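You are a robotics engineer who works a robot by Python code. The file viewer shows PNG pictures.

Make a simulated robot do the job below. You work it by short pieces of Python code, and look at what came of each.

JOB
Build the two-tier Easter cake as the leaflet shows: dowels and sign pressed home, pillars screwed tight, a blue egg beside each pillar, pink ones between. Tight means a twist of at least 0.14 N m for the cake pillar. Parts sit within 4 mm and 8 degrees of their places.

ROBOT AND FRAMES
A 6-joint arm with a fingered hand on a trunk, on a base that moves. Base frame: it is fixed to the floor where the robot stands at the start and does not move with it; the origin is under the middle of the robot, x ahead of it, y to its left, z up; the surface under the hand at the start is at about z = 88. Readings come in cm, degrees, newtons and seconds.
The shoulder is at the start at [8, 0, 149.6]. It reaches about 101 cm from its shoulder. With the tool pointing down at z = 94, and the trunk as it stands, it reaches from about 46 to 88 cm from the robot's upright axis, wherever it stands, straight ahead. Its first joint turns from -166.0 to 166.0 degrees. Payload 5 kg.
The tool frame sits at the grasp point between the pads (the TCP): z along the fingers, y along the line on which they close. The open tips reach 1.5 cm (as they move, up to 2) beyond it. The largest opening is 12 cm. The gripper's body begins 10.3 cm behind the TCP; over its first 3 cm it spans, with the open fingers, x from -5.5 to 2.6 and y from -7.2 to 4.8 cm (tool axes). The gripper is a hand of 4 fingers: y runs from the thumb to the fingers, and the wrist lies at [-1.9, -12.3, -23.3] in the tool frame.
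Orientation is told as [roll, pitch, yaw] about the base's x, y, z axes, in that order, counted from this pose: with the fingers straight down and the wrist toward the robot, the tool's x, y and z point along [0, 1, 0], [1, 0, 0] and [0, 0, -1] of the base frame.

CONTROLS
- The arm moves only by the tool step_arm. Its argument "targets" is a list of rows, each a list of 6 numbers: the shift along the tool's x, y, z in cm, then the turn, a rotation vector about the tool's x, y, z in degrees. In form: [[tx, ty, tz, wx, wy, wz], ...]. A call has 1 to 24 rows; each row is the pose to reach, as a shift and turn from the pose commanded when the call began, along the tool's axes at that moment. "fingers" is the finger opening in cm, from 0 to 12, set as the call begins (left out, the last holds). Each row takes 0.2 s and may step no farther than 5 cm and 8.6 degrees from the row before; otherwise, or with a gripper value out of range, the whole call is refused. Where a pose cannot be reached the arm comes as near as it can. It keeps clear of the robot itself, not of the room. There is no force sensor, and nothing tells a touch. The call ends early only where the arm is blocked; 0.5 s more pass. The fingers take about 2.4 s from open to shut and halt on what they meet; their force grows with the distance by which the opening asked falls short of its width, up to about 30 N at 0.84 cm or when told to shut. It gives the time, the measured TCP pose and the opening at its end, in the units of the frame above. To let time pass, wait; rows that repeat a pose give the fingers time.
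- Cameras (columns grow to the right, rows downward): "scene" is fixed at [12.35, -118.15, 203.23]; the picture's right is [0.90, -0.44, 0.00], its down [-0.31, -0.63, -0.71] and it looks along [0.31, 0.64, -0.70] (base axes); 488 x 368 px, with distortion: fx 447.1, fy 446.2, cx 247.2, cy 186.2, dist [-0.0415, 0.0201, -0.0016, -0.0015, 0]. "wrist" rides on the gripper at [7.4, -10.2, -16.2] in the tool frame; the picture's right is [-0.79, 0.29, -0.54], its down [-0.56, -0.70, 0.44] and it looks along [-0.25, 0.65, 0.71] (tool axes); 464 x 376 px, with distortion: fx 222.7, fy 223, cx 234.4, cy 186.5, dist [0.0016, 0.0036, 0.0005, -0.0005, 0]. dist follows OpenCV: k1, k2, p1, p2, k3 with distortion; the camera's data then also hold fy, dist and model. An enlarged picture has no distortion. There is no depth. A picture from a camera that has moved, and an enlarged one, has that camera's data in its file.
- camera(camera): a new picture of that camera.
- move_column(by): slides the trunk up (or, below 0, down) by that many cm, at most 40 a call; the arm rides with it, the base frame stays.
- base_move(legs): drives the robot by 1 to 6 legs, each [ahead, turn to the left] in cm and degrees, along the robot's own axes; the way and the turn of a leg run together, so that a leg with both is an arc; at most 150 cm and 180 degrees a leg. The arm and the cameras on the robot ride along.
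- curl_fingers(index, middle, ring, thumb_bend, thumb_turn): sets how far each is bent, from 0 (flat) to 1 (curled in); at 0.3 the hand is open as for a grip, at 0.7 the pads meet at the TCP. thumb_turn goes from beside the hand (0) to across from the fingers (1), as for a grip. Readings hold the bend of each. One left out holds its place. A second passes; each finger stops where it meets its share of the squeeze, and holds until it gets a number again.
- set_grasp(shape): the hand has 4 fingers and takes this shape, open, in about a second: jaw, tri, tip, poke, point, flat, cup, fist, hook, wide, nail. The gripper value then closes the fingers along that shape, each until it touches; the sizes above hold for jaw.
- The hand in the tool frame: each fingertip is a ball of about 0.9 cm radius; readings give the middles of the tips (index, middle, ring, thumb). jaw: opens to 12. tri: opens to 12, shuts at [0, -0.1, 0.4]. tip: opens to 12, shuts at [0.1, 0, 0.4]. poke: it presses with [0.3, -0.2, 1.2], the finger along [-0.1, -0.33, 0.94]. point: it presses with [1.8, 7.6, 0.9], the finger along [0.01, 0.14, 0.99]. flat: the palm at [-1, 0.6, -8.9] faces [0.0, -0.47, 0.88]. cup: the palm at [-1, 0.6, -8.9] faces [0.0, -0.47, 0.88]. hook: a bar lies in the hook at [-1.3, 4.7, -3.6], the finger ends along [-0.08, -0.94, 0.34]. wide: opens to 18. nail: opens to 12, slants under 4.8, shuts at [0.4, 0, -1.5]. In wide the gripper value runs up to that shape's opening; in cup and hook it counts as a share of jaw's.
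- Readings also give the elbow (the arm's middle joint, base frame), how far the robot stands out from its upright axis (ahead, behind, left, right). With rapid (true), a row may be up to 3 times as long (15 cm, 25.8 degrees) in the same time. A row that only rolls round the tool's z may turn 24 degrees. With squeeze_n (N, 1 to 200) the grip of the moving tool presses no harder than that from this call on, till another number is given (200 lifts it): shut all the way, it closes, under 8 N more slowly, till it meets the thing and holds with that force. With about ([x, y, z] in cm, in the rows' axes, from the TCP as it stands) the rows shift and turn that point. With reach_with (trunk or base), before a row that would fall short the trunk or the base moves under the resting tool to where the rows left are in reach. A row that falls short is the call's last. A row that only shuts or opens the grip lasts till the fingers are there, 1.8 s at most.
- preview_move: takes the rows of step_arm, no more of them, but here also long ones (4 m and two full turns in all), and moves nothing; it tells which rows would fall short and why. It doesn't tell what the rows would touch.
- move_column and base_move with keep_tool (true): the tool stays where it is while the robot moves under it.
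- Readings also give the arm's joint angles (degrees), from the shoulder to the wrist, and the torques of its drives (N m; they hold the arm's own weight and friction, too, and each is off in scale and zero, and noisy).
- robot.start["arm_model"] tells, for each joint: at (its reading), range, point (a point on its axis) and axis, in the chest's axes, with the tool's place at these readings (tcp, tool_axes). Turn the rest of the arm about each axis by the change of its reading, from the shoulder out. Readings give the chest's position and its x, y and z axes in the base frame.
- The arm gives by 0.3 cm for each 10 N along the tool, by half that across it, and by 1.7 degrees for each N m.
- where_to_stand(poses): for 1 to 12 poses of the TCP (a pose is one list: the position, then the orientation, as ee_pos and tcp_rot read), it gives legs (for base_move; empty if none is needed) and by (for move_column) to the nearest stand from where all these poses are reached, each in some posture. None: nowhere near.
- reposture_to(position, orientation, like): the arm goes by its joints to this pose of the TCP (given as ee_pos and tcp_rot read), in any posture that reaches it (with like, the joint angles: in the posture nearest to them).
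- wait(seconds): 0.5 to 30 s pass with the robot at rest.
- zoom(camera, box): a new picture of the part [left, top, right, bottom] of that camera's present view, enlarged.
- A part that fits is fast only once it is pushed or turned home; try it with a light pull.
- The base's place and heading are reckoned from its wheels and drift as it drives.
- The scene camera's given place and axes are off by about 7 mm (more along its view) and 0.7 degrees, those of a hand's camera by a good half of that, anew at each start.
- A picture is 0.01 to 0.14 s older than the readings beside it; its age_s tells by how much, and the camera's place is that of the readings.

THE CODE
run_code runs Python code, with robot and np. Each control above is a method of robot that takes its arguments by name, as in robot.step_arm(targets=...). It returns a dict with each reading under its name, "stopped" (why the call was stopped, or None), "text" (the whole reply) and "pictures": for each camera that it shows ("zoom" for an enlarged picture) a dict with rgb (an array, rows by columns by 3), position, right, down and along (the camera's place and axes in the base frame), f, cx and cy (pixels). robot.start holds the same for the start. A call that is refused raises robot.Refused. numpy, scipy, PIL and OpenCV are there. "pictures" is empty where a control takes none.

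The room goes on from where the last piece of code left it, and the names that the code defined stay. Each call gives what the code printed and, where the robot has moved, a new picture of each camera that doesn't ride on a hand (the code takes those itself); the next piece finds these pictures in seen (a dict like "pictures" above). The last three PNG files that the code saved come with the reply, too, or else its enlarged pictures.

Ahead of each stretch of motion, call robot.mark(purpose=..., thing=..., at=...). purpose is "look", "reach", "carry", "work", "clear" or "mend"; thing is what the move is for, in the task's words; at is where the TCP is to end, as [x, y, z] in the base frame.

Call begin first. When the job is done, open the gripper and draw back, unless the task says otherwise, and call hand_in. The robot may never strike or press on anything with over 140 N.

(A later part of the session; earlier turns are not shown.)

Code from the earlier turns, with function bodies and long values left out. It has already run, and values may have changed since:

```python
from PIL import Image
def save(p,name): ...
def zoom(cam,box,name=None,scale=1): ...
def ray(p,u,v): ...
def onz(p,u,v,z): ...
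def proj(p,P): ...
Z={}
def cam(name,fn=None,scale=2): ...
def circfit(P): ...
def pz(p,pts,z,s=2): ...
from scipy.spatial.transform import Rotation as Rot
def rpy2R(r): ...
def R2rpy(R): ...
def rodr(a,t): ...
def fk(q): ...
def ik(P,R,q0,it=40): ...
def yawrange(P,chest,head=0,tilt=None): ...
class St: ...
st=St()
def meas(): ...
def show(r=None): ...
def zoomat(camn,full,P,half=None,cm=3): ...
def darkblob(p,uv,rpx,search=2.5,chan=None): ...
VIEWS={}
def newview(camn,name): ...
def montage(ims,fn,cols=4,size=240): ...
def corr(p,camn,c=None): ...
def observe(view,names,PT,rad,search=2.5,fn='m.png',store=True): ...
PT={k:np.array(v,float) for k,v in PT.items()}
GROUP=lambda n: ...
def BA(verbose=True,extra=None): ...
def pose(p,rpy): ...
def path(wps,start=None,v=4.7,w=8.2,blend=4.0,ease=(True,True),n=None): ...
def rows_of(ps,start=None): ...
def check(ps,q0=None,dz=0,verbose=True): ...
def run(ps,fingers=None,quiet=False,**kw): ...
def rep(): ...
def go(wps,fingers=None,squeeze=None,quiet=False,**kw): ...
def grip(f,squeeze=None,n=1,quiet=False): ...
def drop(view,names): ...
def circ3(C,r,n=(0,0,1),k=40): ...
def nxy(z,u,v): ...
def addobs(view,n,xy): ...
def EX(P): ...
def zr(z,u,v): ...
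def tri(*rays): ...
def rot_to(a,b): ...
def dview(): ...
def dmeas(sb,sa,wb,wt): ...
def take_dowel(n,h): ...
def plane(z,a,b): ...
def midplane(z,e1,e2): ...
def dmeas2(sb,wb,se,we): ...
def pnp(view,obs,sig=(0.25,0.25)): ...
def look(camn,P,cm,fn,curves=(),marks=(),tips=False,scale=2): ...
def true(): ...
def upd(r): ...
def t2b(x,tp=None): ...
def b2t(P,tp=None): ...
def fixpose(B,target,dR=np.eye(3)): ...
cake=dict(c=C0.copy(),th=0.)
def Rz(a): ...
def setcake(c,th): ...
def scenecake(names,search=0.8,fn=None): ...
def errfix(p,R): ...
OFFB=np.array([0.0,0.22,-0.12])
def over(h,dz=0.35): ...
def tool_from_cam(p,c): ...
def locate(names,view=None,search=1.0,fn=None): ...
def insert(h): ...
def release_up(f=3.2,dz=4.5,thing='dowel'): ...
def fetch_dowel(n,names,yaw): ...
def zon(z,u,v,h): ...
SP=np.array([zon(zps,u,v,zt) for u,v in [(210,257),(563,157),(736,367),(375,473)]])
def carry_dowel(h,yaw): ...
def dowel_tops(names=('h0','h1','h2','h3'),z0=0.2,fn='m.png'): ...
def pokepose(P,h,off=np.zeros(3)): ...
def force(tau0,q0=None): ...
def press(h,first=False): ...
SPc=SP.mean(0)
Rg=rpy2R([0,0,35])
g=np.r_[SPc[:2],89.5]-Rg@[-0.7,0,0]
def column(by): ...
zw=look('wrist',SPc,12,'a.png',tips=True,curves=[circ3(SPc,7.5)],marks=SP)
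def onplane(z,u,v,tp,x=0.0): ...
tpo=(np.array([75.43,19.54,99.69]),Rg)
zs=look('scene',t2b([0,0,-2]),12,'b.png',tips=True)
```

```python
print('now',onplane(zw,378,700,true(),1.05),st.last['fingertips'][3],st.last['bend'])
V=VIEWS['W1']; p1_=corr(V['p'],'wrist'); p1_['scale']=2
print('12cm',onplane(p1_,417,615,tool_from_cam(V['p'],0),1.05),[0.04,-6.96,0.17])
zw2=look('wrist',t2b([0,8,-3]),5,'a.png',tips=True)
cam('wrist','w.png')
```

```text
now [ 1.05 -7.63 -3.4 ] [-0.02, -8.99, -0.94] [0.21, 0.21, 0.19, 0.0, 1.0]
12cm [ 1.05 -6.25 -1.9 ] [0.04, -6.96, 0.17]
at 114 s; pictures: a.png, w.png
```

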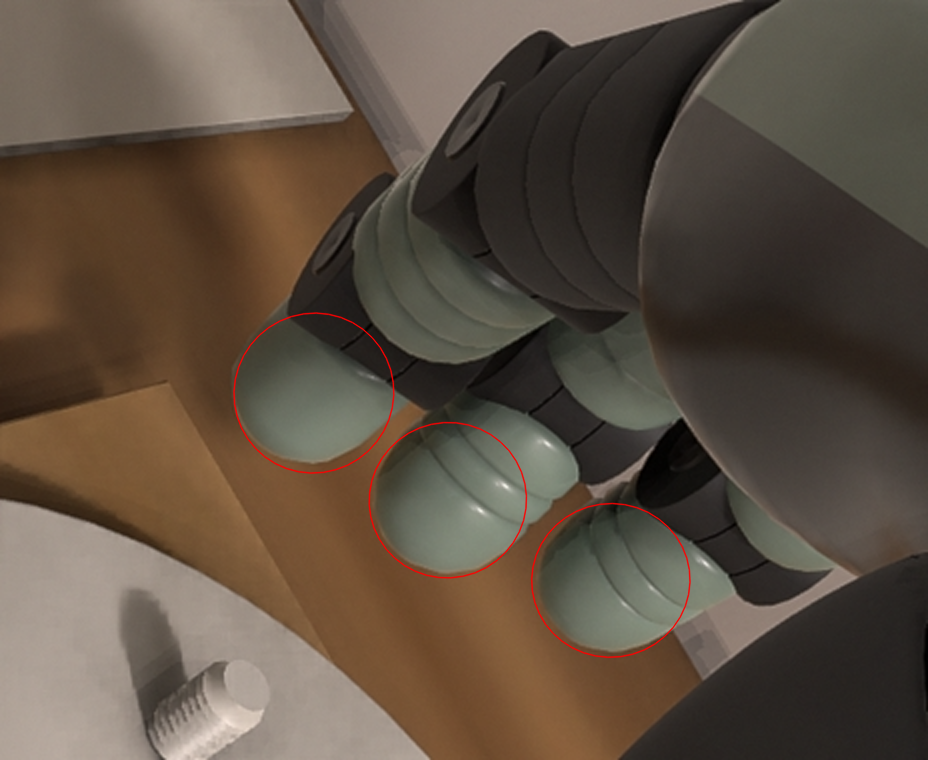

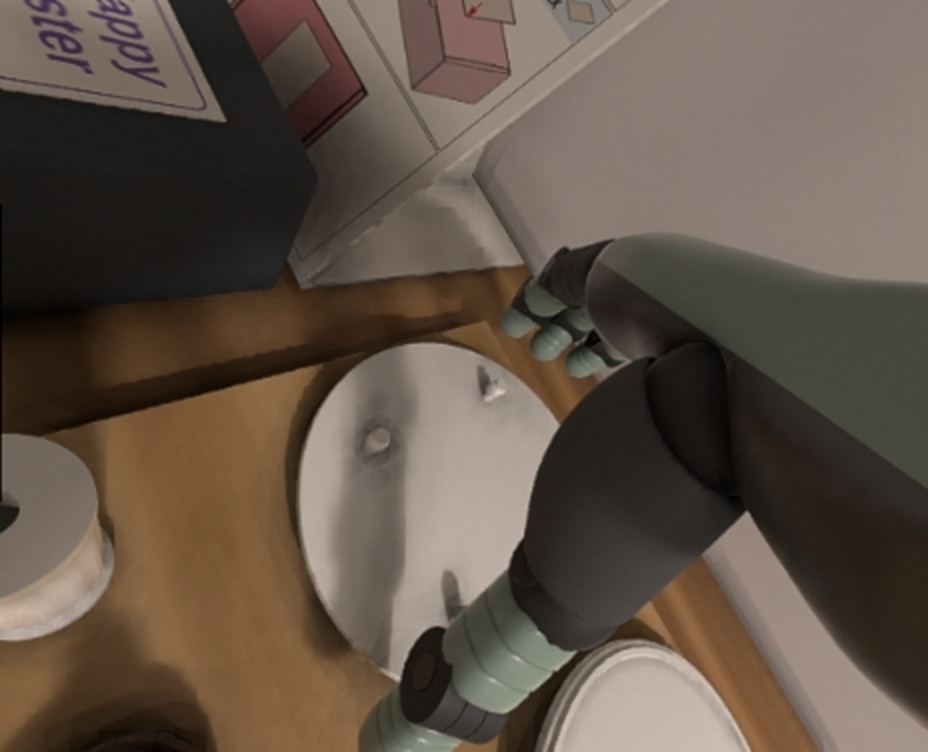

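```python
g2=np.r_[g[:2],90.25]+Rg@[0,-0.1,0]
go([errfix(g2,Rg)],v=1.2)
grip(0,squeeze=10); print(st.last['bend'])
locate([])
for t in st.last['fingertips']: P=t2b(t); print((P-SPc).round(2),np.hypot(*(P-SPc)[:2]).round(2))
zw=look('wrist',SPc,12,'a.png',tips=True,curves=[circ3(SPc,7.5)],marks=SP)
zs=look('scene',SPc,11,'b.png',tips=True,curves=[circ3(SPc,7.5)],marks=SP)
```

```text
check rows 2 err 0.02 margin 43 elbow z 117 maxdq 2 q [-29.  46.  45.   5. -54.  -8.]
t 115.3 pos [75.29, 19.29, 90.17] rot [-0.3, 0.0, 34.7] w 16.03 | err [-0.14  0.11 -0.13] [-0.22 -0.21  0.05]
   tips [[0.8, 8.95, -0.98], [-1.34, 8.93, -0.92], [-3.5, 8.87, -1.41], [-0.07, -8.96, -0.87]] q [-29.3, 45.8, 0.0, 44.8, 4.3, -53.8, -7.6] tau [-0.79, 30.35, 2.21, 9.49, 0.52, 1.28, 0.14]
t 116.4 pos [75.48, 19.47, 90.6] rot [-0.2, -0.8, 34.7] w 14.71 | err [0.05 0.29 0.3 ] [ 0.32 -0.81  0.05]
   tips [[0.86, 8.21, -0.38], [-1.55, 8.07, -0.07], [-3.59, 7.65, -0.19], [0.01, -8.68, -0.76]] q [-29.3, 45.6, 0.0, 45.7, 4.4, -53.7, -7.6] tau [-0.28, 23.65, 2.25, 6.93, 0.29, -0.3, 0.33]
[0.24, 0.25, 0.27, 0.0, 1.0]
true-meas [-0.05 -0.02 -0.03] true-cmd [0.   0.28 0.28] [ 0.39 -0.83  0.12]
[ 5.83  5.86 -0.12] 8.27
[ 7.1   3.8  -0.43] 8.05
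[ 7.91  1.89 -0.31] 8.13
[-7.56 -4.47  0.  ] 8.78
at 117 s; pictures: scene, a.png, b.png
```

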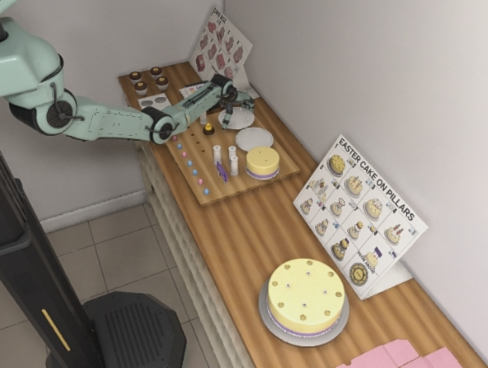

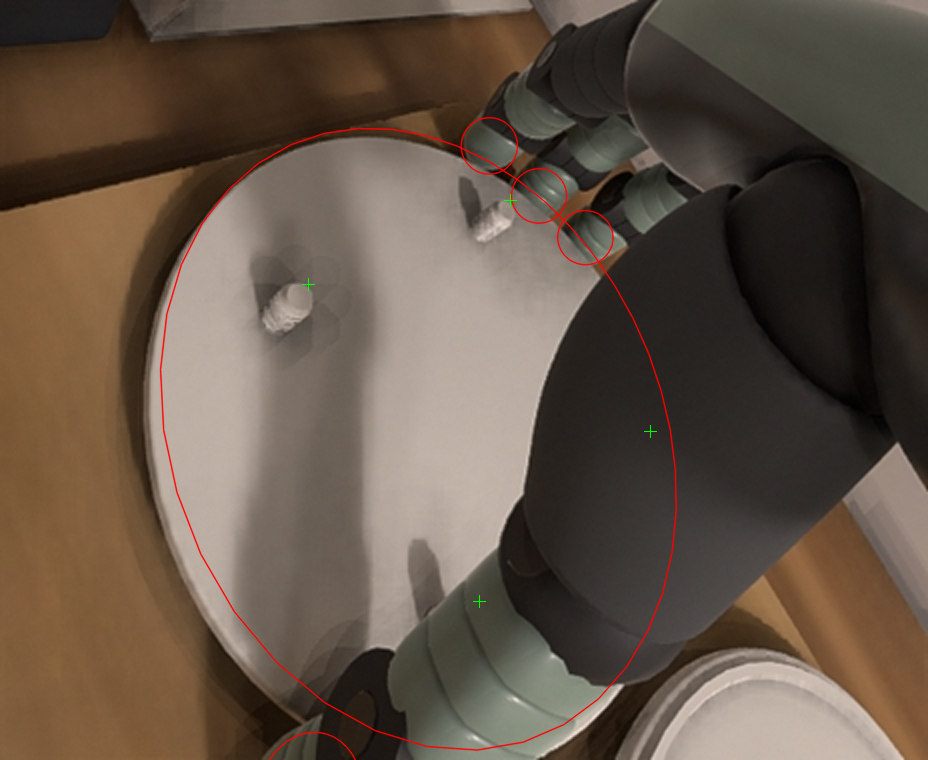

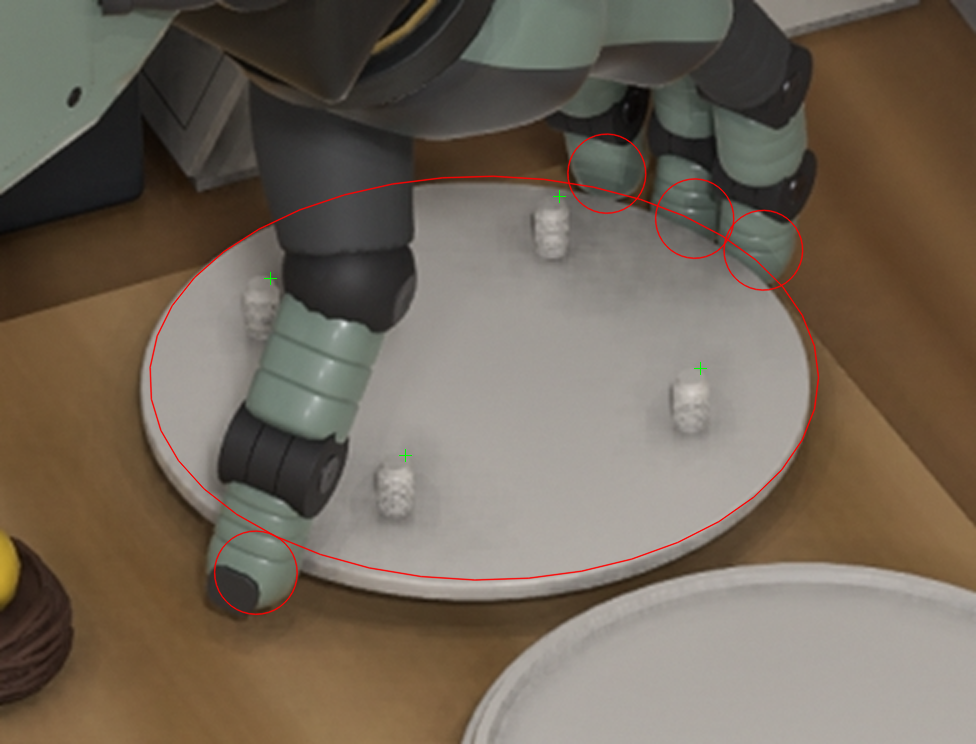

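```python
robot.mark(purpose='carry',thing='stud plate',at=(cake['c']+[0,0,2]).round(1).tolist())
go([(st.cmd[0]+[0,0,2.4],st.cmd[1])],v=0.8)
locate([])
zw=look('wrist',SPc+[0,0,2],12,'a.png',tips=True)
zs=look('scene',SPc+[0,0,2],11,'b.png',tips=True)
```

```text
check rows 5 err 0.01 margin 43 elbow z 117 maxdq 1 q [-29.  46.  49.   4. -58.  -7.]
t 118.1 pos [75.21, 19.34, 92.55] rot [-0.1, 0.1, 34.7] w 11.99 | err [-0.22  0.16 -0.15] [-0.11 -0.02  0.05]
   tips [[0.8, 6.7, 0.27], [-1.44, 6.29, 0.45], [-3.66, 7.17, -0.04], [-0.01, -6.84, 0.09]] q [-29.3, 45.5, 0.0, 49.6, 4.2, -58.4, -7.2] tau [-0.56, 29.49, 1.59, 9.33, 0.48, 1.16, 0.29]
true-meas [0.07 0.06 0.07] true-cmd [-0.16  0.23 -0.07] [-0.05 -0.1   0.13]
at 119 s; pictures: scene, a.png, b.png
```

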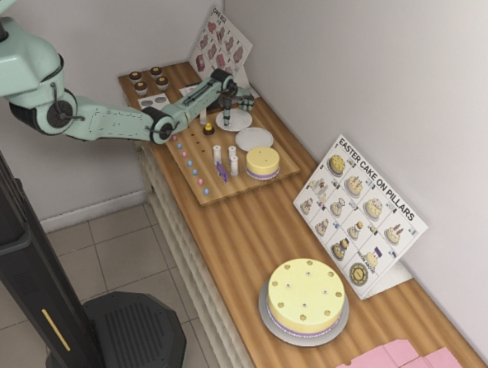

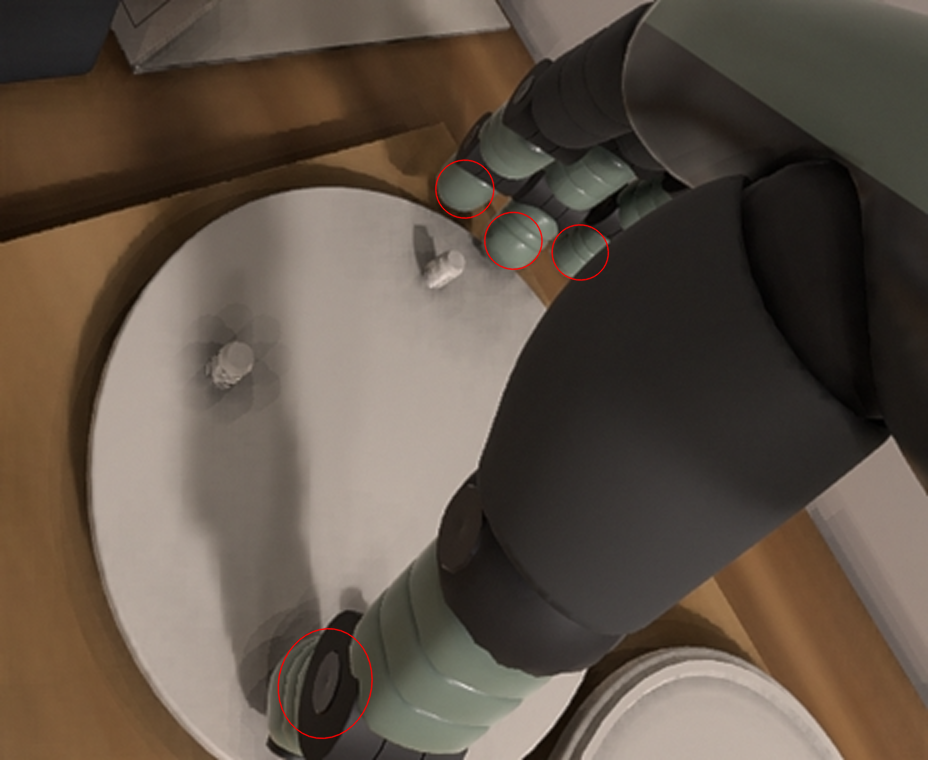

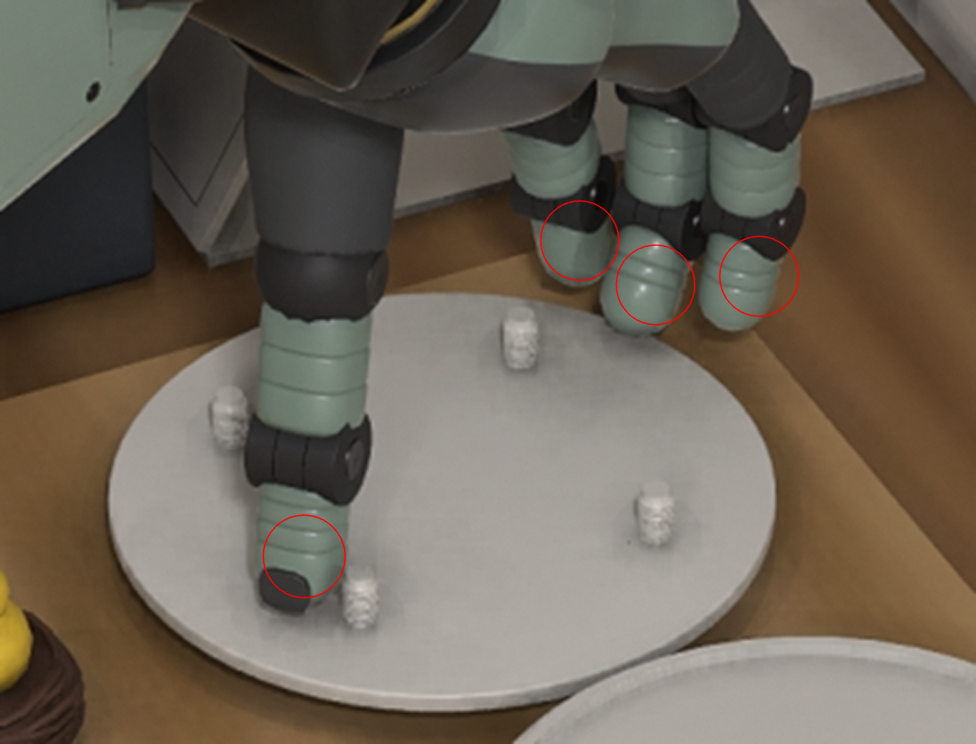

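```python
r=robot.camera(camera='wrist'); print(r['text'])
zw=look('wrist',SPc+[0,0,2],12,'a.png')
zs=look('scene',SPc+[-2,-1,2],11,'b.png')
```

```text
taken
at 121 s; pictures: a.png, b.png
```

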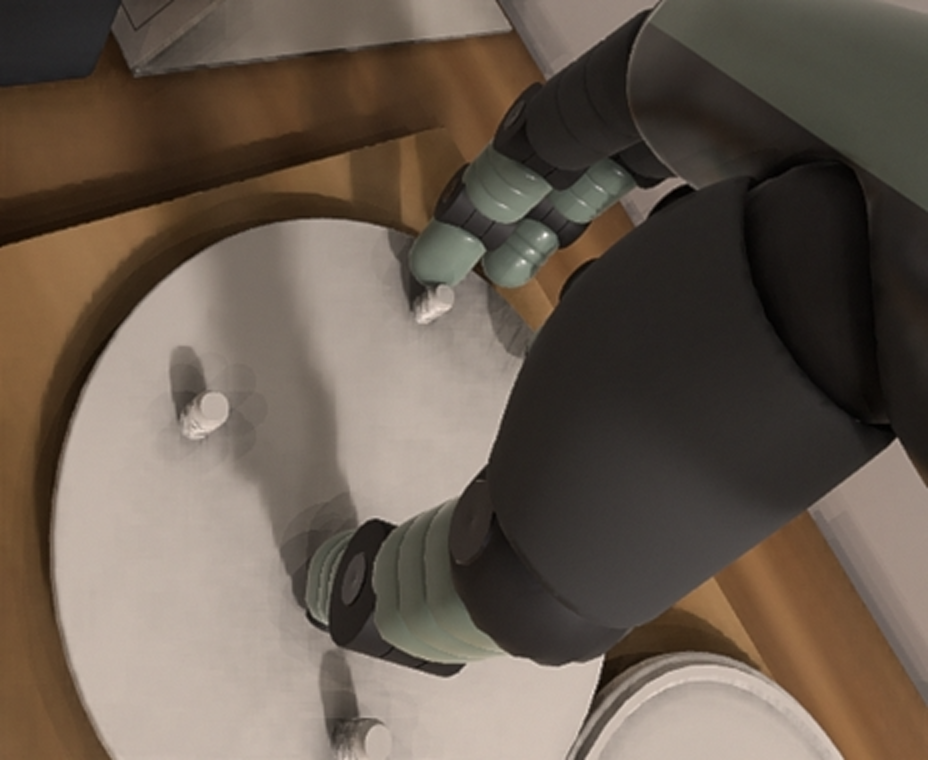

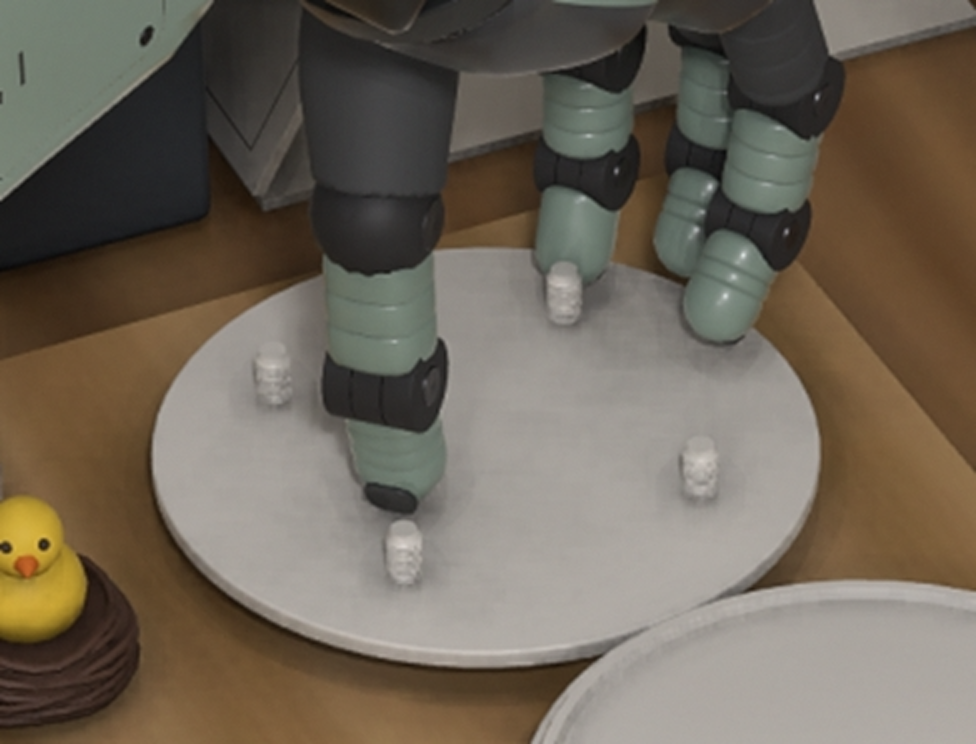

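```python
p,R=st.cmd
robot.mark(purpose='mend',thing='stud plate',at=(p+[0,0,4]).round(1).tolist())
run([(p+[0,0,2.5],R),(p+[0,0,4],R),(p+[0,0,4],R)],fingers=11.0)
locate([])
zw=look('wrist',SPc+[-2,-1,0],12,'a.png',tips=True)
zs=look('scene',SPc+[-2,-5,0],14,'b.png')
```

```text
t 121.6 pos [75.3, 19.41, 96.46] rot [-0.2, 0.1, 34.7] w 11.11 | err [-0.13  0.23 -0.24] [-0.2  -0.07  0.05]
   tips [[0.84, 6.42, 0.54], [-1.43, 6.42, 0.5], [-3.55, 6.37, -0.04], [-0.01, -6.45, 0.44]] q [-29.3, 45.6, 0.0, 56.0, 3.9, -64.9, -6.6] tau [-0.52, 29.09, 1.8, 10.04, 0.47, 1.18, 0.24]
true-meas [-0.11  0.1   0.16] true-cmd [-0.24  0.33 -0.08] [-0.08 -0.08  0.11]
at 122 s; pictures: scene, a.png, b.png
```

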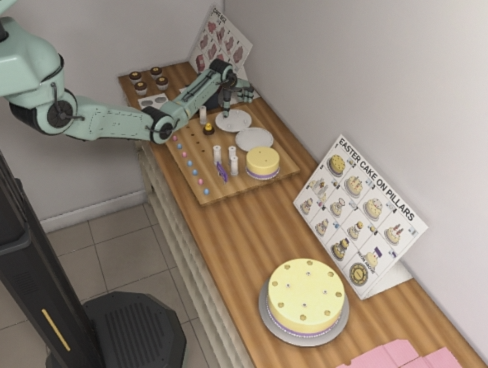

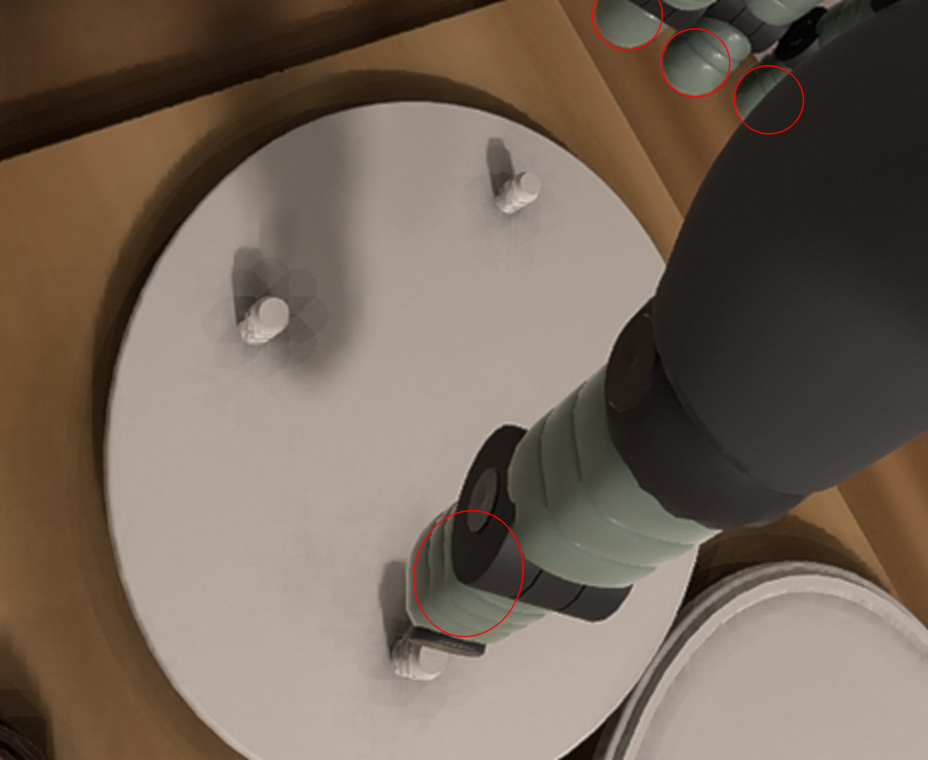

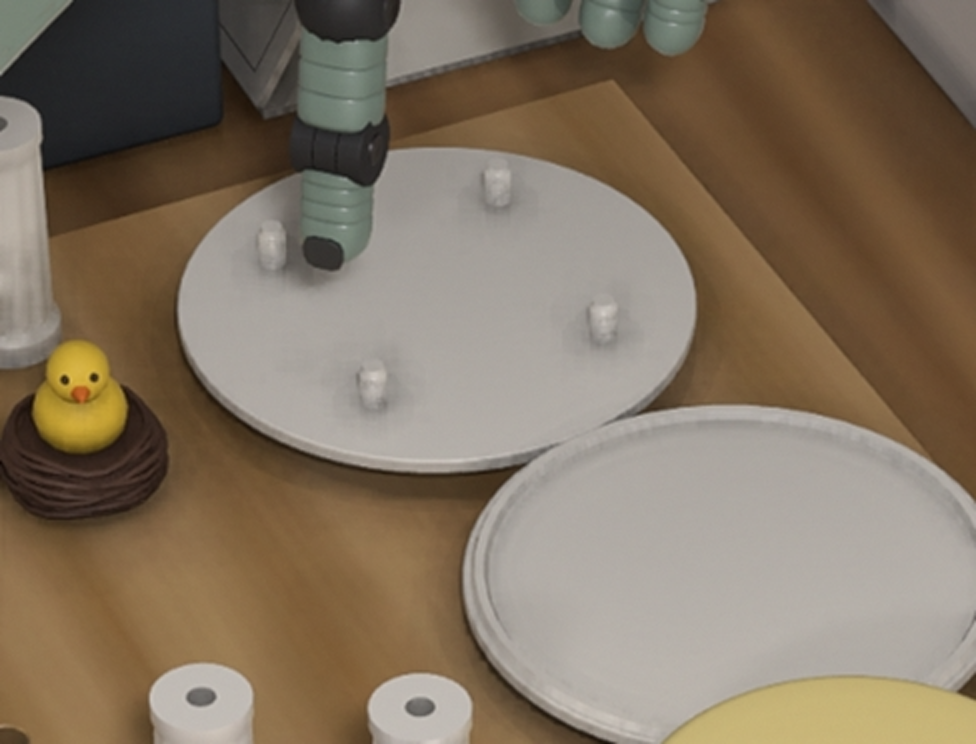

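```python
print(tri(zr(zs,272,229),zr(zw,272,312)),tri(zr(zs,497,169),zr(zw,526,186)))
zs=look('scene',SPc+[-2.3,-1.5,1],8,'b.png')
ztp=look('scene',[75.7,2.5,91.5],9,'a.png')
```

```text
(array([70.15344414, 21.38019607, 92.39707605]), [0.023, 0.023]) (array([77.34443929, 21.35354425, 92.34156446]), [0.008, 0.008])
at 122 s; pictures: b.png, a.png
```

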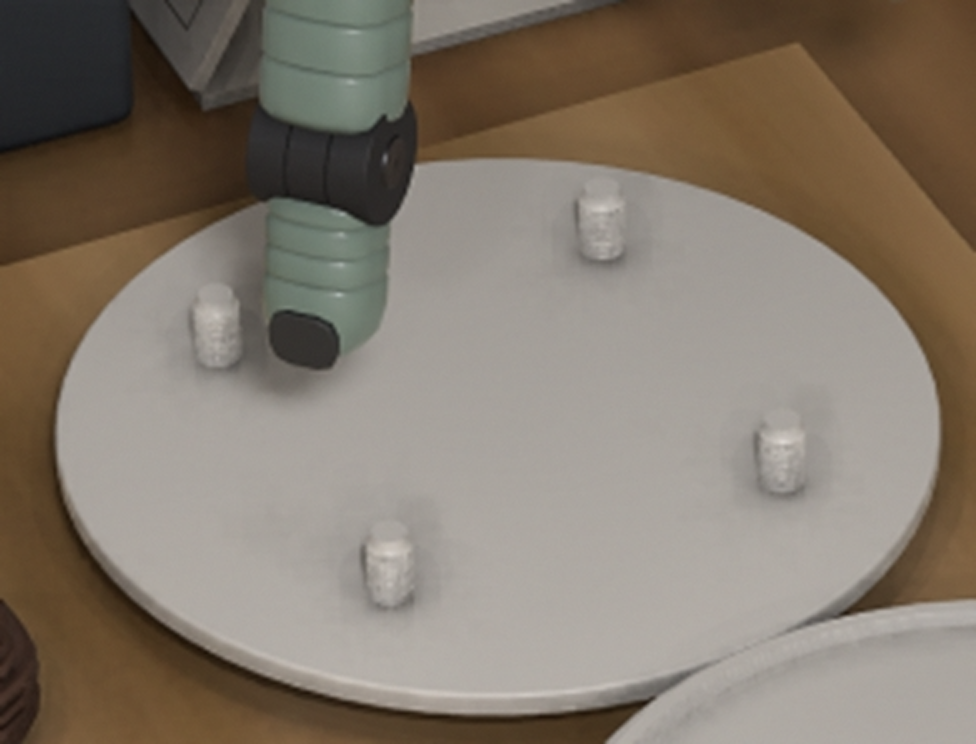

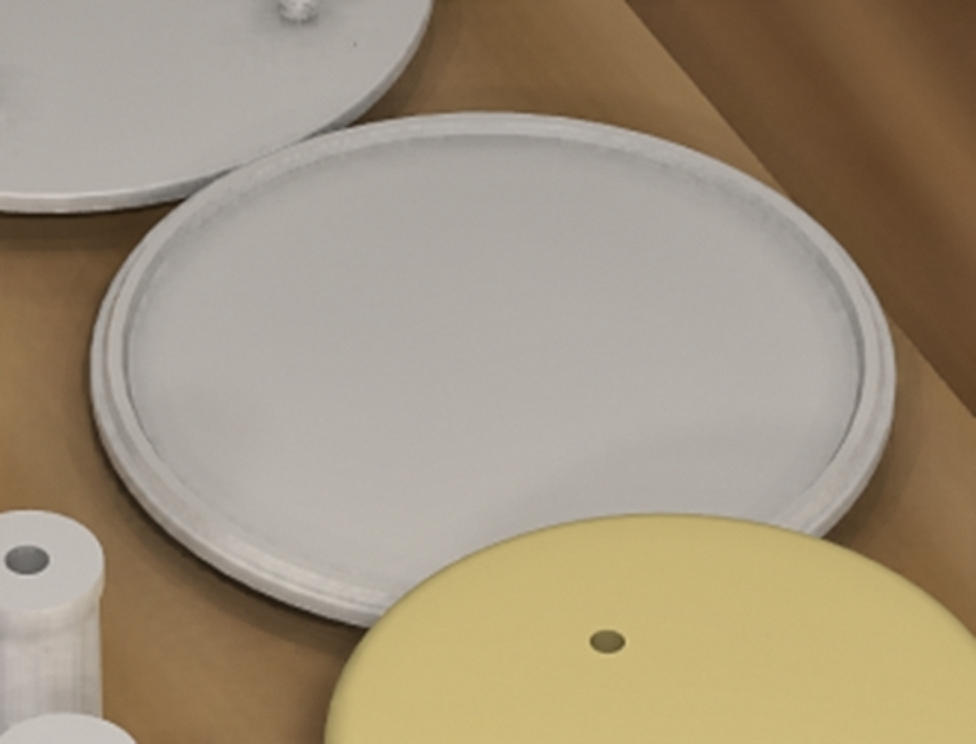

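```python
n=zoom('scene',[230,122,285,182]); d=np.abs(n['rgb'].astype(int)-Z['tp']['rgb']).sum(2); Image.fromarray(np.clip(d*3,0,255).astype(np.uint8)).resize((976,744)).save('c.png')
SP=np.array([zon(zs,u,v,92.54) for u,v in [(216,293),(601,187),(782,419),(388,530)]]); print(SP.round(2),SP.mean(0))
SPc=np.r_[SP.mean(0)[:2],91.2]; dg=SP[1]-SP[3]; yaw=np.degrees(np.arctan2(dg[1],dg[0])); print(yaw,np.linalg.norm(dg))
Rg=rpy2R([0,0,yaw]); g=np.r_[SPc[:2],92.55]-Rg@[0.0,-0.05,0]
robot.mark(purpose='reach',thing='stud plate',at=g.round(1).tolist())
upd(robot.set_grasp(shape='tip'))
go([(g+[0,0,2.2]-[-0.15,0.25,-0.1],Rg)],fingers=12,v=2)
locate([]); print([b2t(s).round(2) for s in SP])
zw=look('wrist',SPc,11,'a.png',tips=True,marks=SP,curves=[circ3(SPc,7.5)])
zs=look('scene',SPc,10,'b.png',tips=True,marks=SP)
```

```text
[[70.15 21.33 92.54]
 [77.33 21.32 92.54]
 [77.32 14.11 92.54]
 [70.12 14.14 92.54]] [73.72760387 17.72648911 92.54      ]
44.84403661148721 10.177575013706768
check rows 2 err 0.00 margin 49 elbow z 115 maxdq 7 q [-27.  43.  58.  12. -66. -20.]
t 123.5 pos [73.79, 17.72, 94.82] rot [-0.2, 0.2, 45.1] w 11.26 | err [-0.12  0.21 -0.03] [-0.28  0.    0.26]
   tips [[0.19, 6.75, 0.45], [-1.06, -0.34, -5.62], [-3.29, -0.82, -6.51], [0.07, -6.89, 0.15]] q [-26.8, 43.2, 0.0, 57.7, 12.3, -66.0, -20.5] tau [-1.59, 28.06, 2.59, 9.68, 0.7, 1.05, 0.26]
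true-meas [ 0.1   0.23 -0.03] true-cmd [-0.02  0.44 -0.06] [-0.09 -0.05  0.25]
[array([ 5.04, -0.25,  2.24]), array([-0.05,  4.82,  2.24]), array([-5.13, -0.29,  2.26]), array([-0.01, -5.36,  2.25])]
at 124 s; pictures: scene, c.png, a.png, b.png
```

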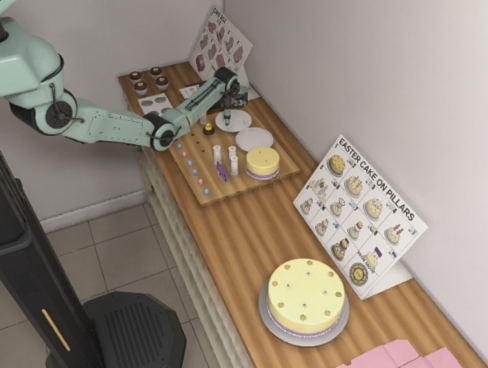

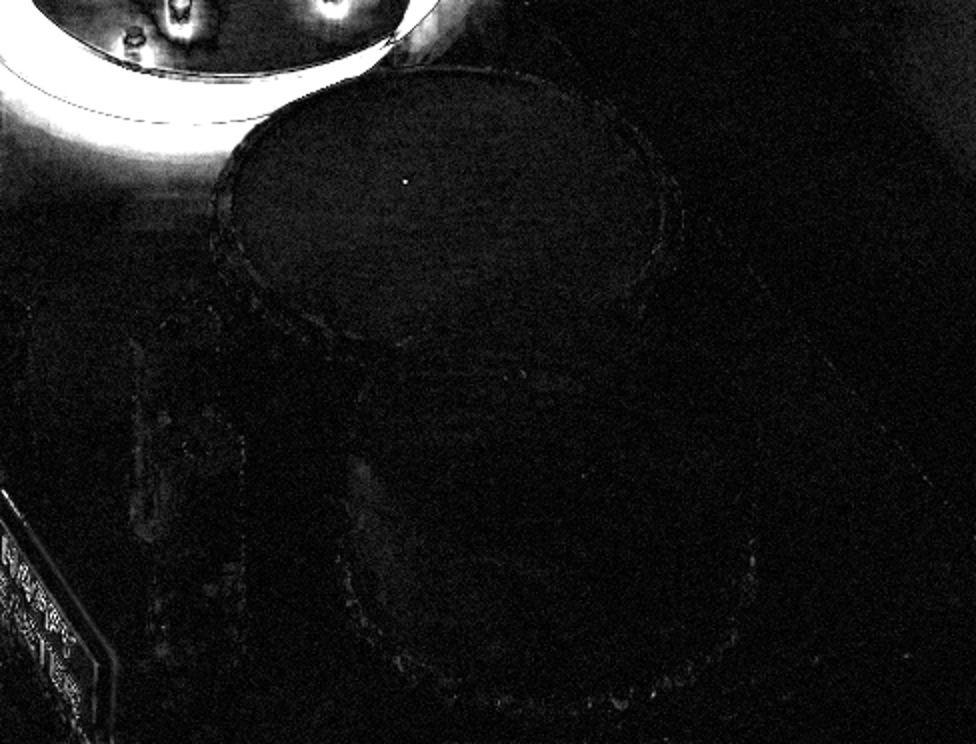

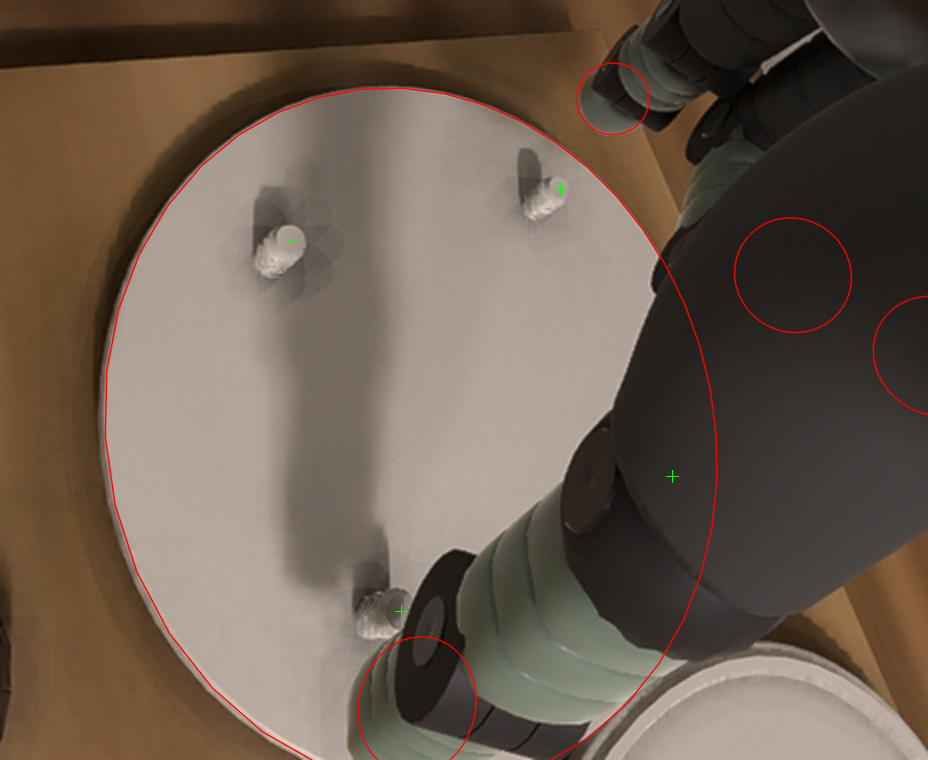

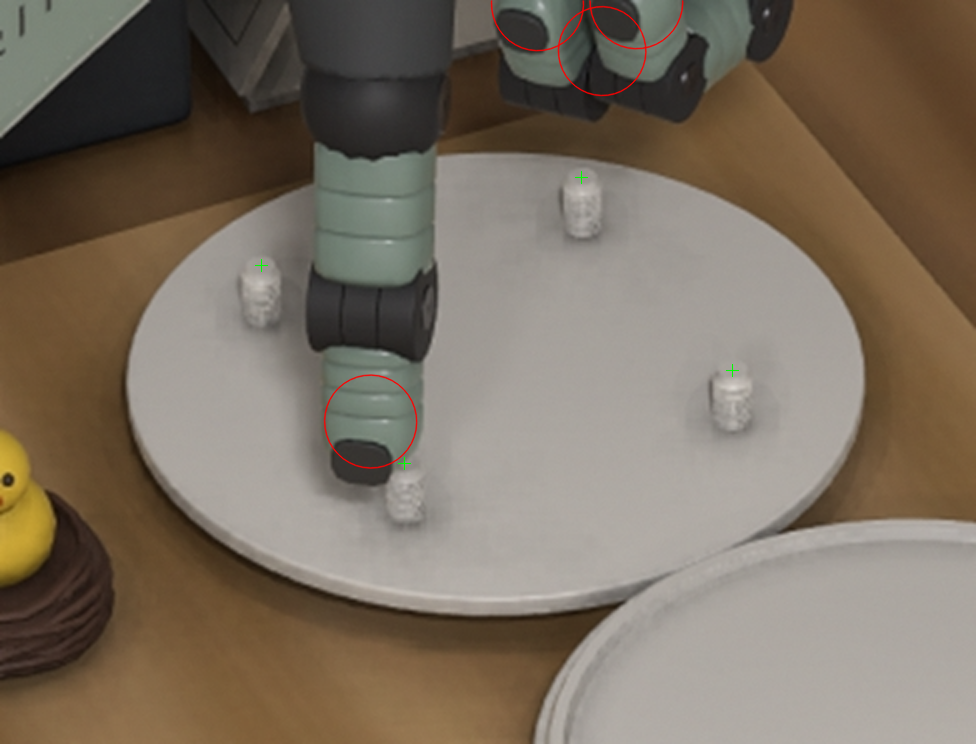

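```python
Rg2=Rg@Rot.from_euler('x',-1.0,degrees=True).as_matrix(); print((Rg2@[0,-6.5,0]).round(2))
g=np.r_[SPc[:2],92.5]-Rg@[0.1,0.05,0]
go([errfix(g,Rg2)],v=1.0)
locate([]); print([b2t(s).round(2) for s in SP])
grip(9.8,squeeze=10,n=3)
locate([])
for t in st.last['fingertips']: P=t2b(t); print((P-SPc).round(2),np.hypot(*(P-SPc)[:2]).round(2))
zw=look('wrist',SPc,11,'a.png',tips=True,marks=SP,curves=[circ3(SPc,7.5)])
zs=look('scene',SPc,10,'b.png',tips=True,marks=SP)
```

```text
[-4.61 -4.58 -0.11]
check rows 4 err 0.01 margin 49 elbow z 115 maxdq 1 q [-26.  41.  57.  13. -63. -21.]
t 127.1 pos [73.69, 17.36, 92.58] rot [0.3, -0.8, 44.5] w 11.26 | err [-0.1   0.18  0.02] [-0.02  0.31 -0.09]
   tips [[0.19, 6.75, 0.45], [-1.06, -0.34, -5.62], [-3.29, -0.82, -6.51], [0.07, -6.89, 0.15]] q [-26.4, 41.5, 0.0, 56.7, 13.1, -62.6, -21.0] tau [-0.81, 29.27, 2.1, 9.17, 0.51, 1.12, 0.19]
true-meas [ 0.07  0.02 -0.05] true-cmd [-0.03  0.19 -0.03] [ 0.03  0.25 -0.15]
[array([5.35, 0.19, 0.02]), array([0.31, 5.31, 0.07]), array([-4.83,  0.26, -0.03]), array([ 0.24, -4.86, -0.08])]
t 128.7 pos [73.65, 17.34, 92.63] rot [0.3, -0.6, 44.5] w 10.86 | err [-0.14  0.16  0.07] [-0.16  0.45 -0.09]
   tips [[0.02, 6.18, 0.4], [-1.09, -0.45, -6.74], [-3.31, -0.71, -7.4], [-0.02, -6.22, 0.38]] q [-26.4, 41.7, 0.0, 56.6, 13.0, -62.8, -20.9] tau [-0.2, 27.33, 1.45, 8.63, 0.66, 1.11, 0.23]
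true-meas [-0.02  0.09 -0.08] true-cmd [-0.16  0.25 -0.01] [-0.17  0.58 -0.1 ]
[4.3  4.05 1.  ] 5.91
[ 0.34 -1.46  8.08] 1.5
[ 1.7  -3.24  8.72] 3.66
[-4.52 -4.66  0.92] 6.5
at 129 s; pictures: scene, a.png, b.png
```

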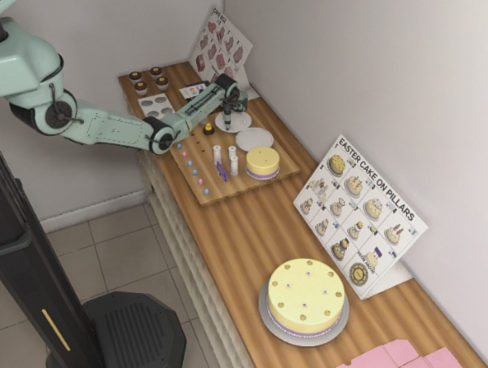

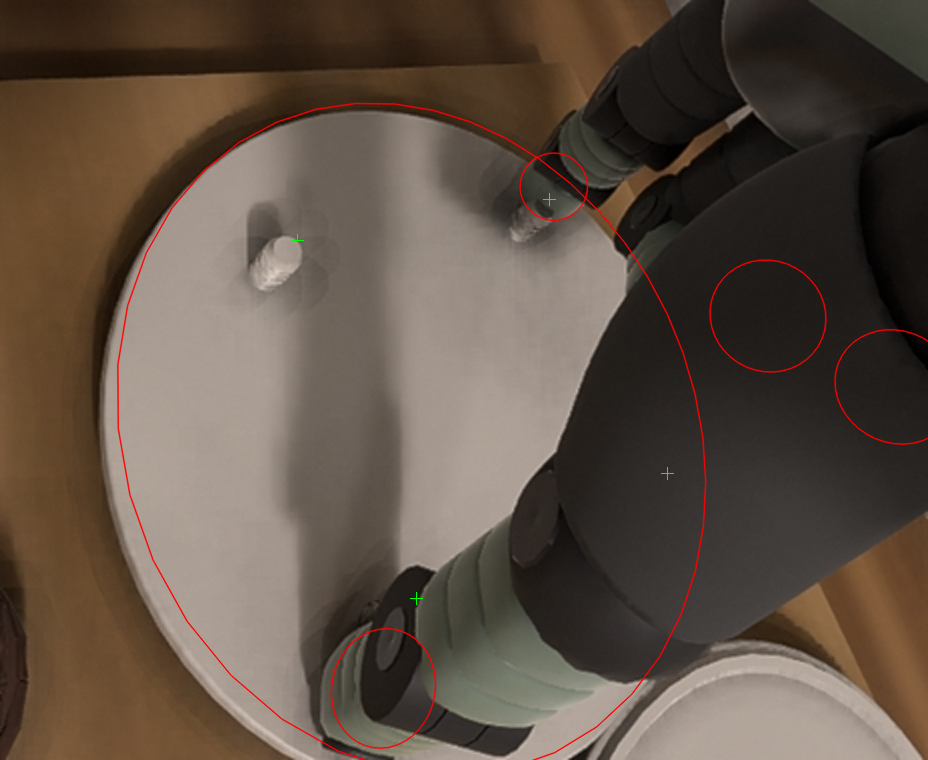

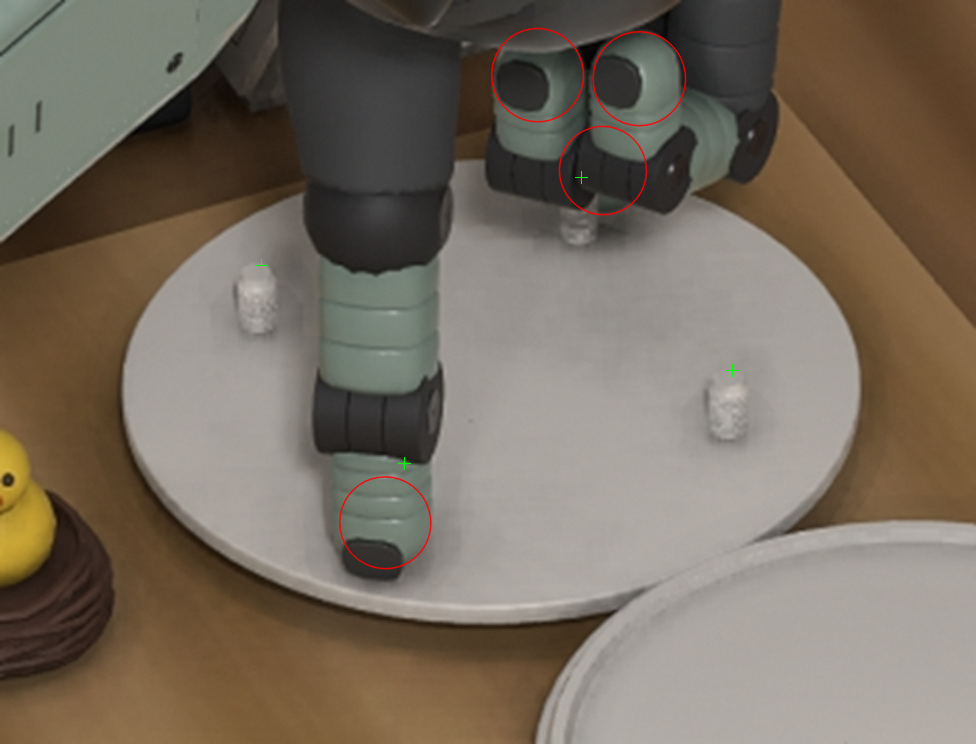

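```python
robot.mark(purpose='carry',thing='stud plate',at=(cake['c']+[0,0,2]).round(1).tolist())
go([(st.cmd[0]+[-0.1,0.2,2.4],st.cmd[1])],v=0.8)
locate([])
zw=look('wrist',SPc+[0,0,2.4],11,'a.png',tips=True)
zs=look('scene',SPc+[0,0,2.4],10,'b.png',tips=True)
```

```text
check rows 5 err 0.00 margin 49 elbow z 115 maxdq 1 q [-26.  42.  60.  13. -66. -20.]
t 130.2 pos [73.66, 17.56, 95.04] rot [0.3, -0.7, 44.5] w 10.86 | err [-0.03  0.18  0.08] [-0.09  0.38 -0.09]
   tips [[-0.01, 6.21, 0.45], [-1.1, -0.32, -6.9], [-3.3, -0.57, -7.74], [-0.06, -6.25, 0.38]] q [-26.6, 42.0, 0.0, 60.0, 12.5, -66.2, -19.8] tau [-1.35, 29.39, 2.25, 9.53, 0.81, 1.07, 0.33]
true-meas [ 0.03  0.12 -0.02] true-cmd [0.01 0.29 0.06] [ 0.1   0.26 -0.19]
at 130 s; pictures: scene, a.png, b.png
```

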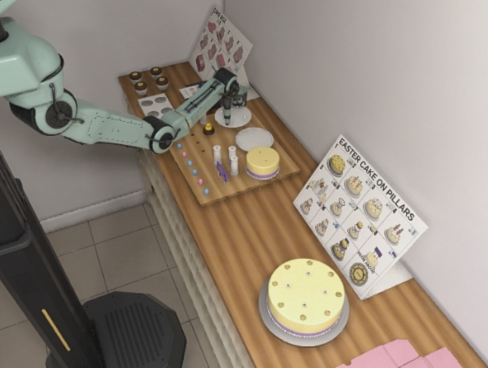

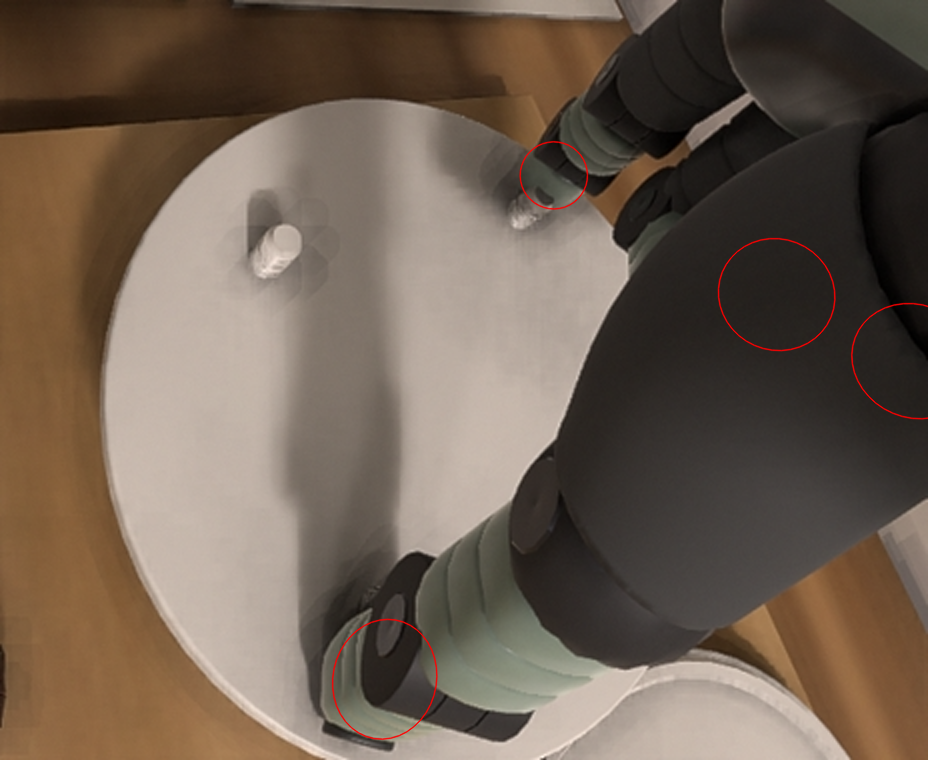

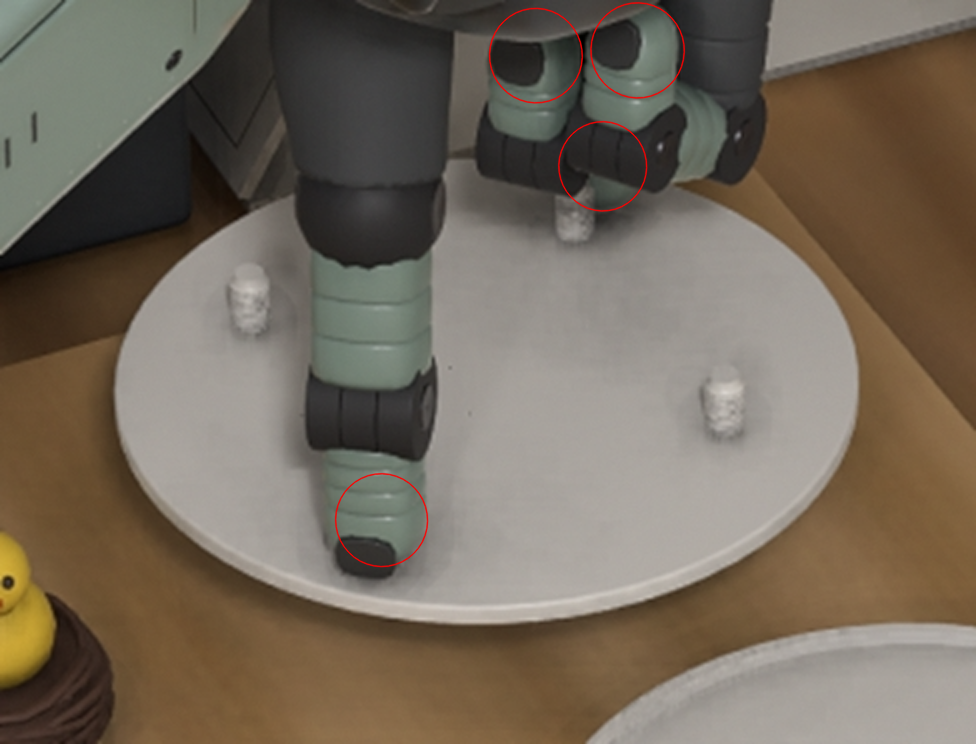

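```python
dg=PT['h3']-PT['h1']; yawc=np.degrees(np.arctan2(dg[1],dg[0])); print(yawc)
Rc=Rz(yawc-44.8)@st.cmd[1]
hov=np.r_[cake['c'][:2],100.9]-Rc@[0.27,0.02,0]-[0.1,0.15,0]
p0,R0_=st.cmd
go([(p0+[-1,-1,8.5],Rz(-5)@R0_),(np.array([61,-25,103.8]),Rz(-42)@R0_),(hov+[0,4,2],Rz(2)@Rc),(hov,Rc)],v=4.0,w=6,blend=[4,15,3])
cam('wrist','w.png')
locate(['s0','s1','s2','s7','s6'],fn='m.png')
pc=t2b([0.27,0.02,1.38])
zw=look('wrist',pc,13,'a.png',curves=[circ3(pc,7.5)])
zs=look('scene',pc,11,'b.png',curves=[circ3(pc,7.5)])
```

```text
-36.96627976685425
check rows 25 err 0.00 margin 15 elbow z 104 maxdq 8 q [ 47.  30.  91.   6. -84.  -9.]
t 136.2 pos [56.71, -67.34, 101.09] rot [0.3, -0.8, -37.2] w 10.98 | err [-0.11 -0.02  0.19] [ 0.3   0.06 -0.02]
   tips [[-0.11, 5.91, 0.59], [-1.1, -0.32, -6.9], [-3.3, -0.57, -7.74], [0.14, -6.41, 0.4]] q [46.8, 30.7, 0.0, 91.1, 6.5, -84.6, -8.7] tau [-0.98, 23.5, 2.35, 8.87, 0.42, 1.37, 0.29]
pnp [ 0.08  0.09  0.   -0.05 -0.07  0.02] {'s0': 1.2, 's1': 1.0, 's2': 3.1, 's7': 1.6, 's6': 17.9}
true-meas [ 0.05 -0.02 -0.1 ] true-cmd [-0.07 -0.04  0.09] [ 0.42  0.07 -0.05]
at 136 s; pictures: scene, m.png, a.png, b.png
```

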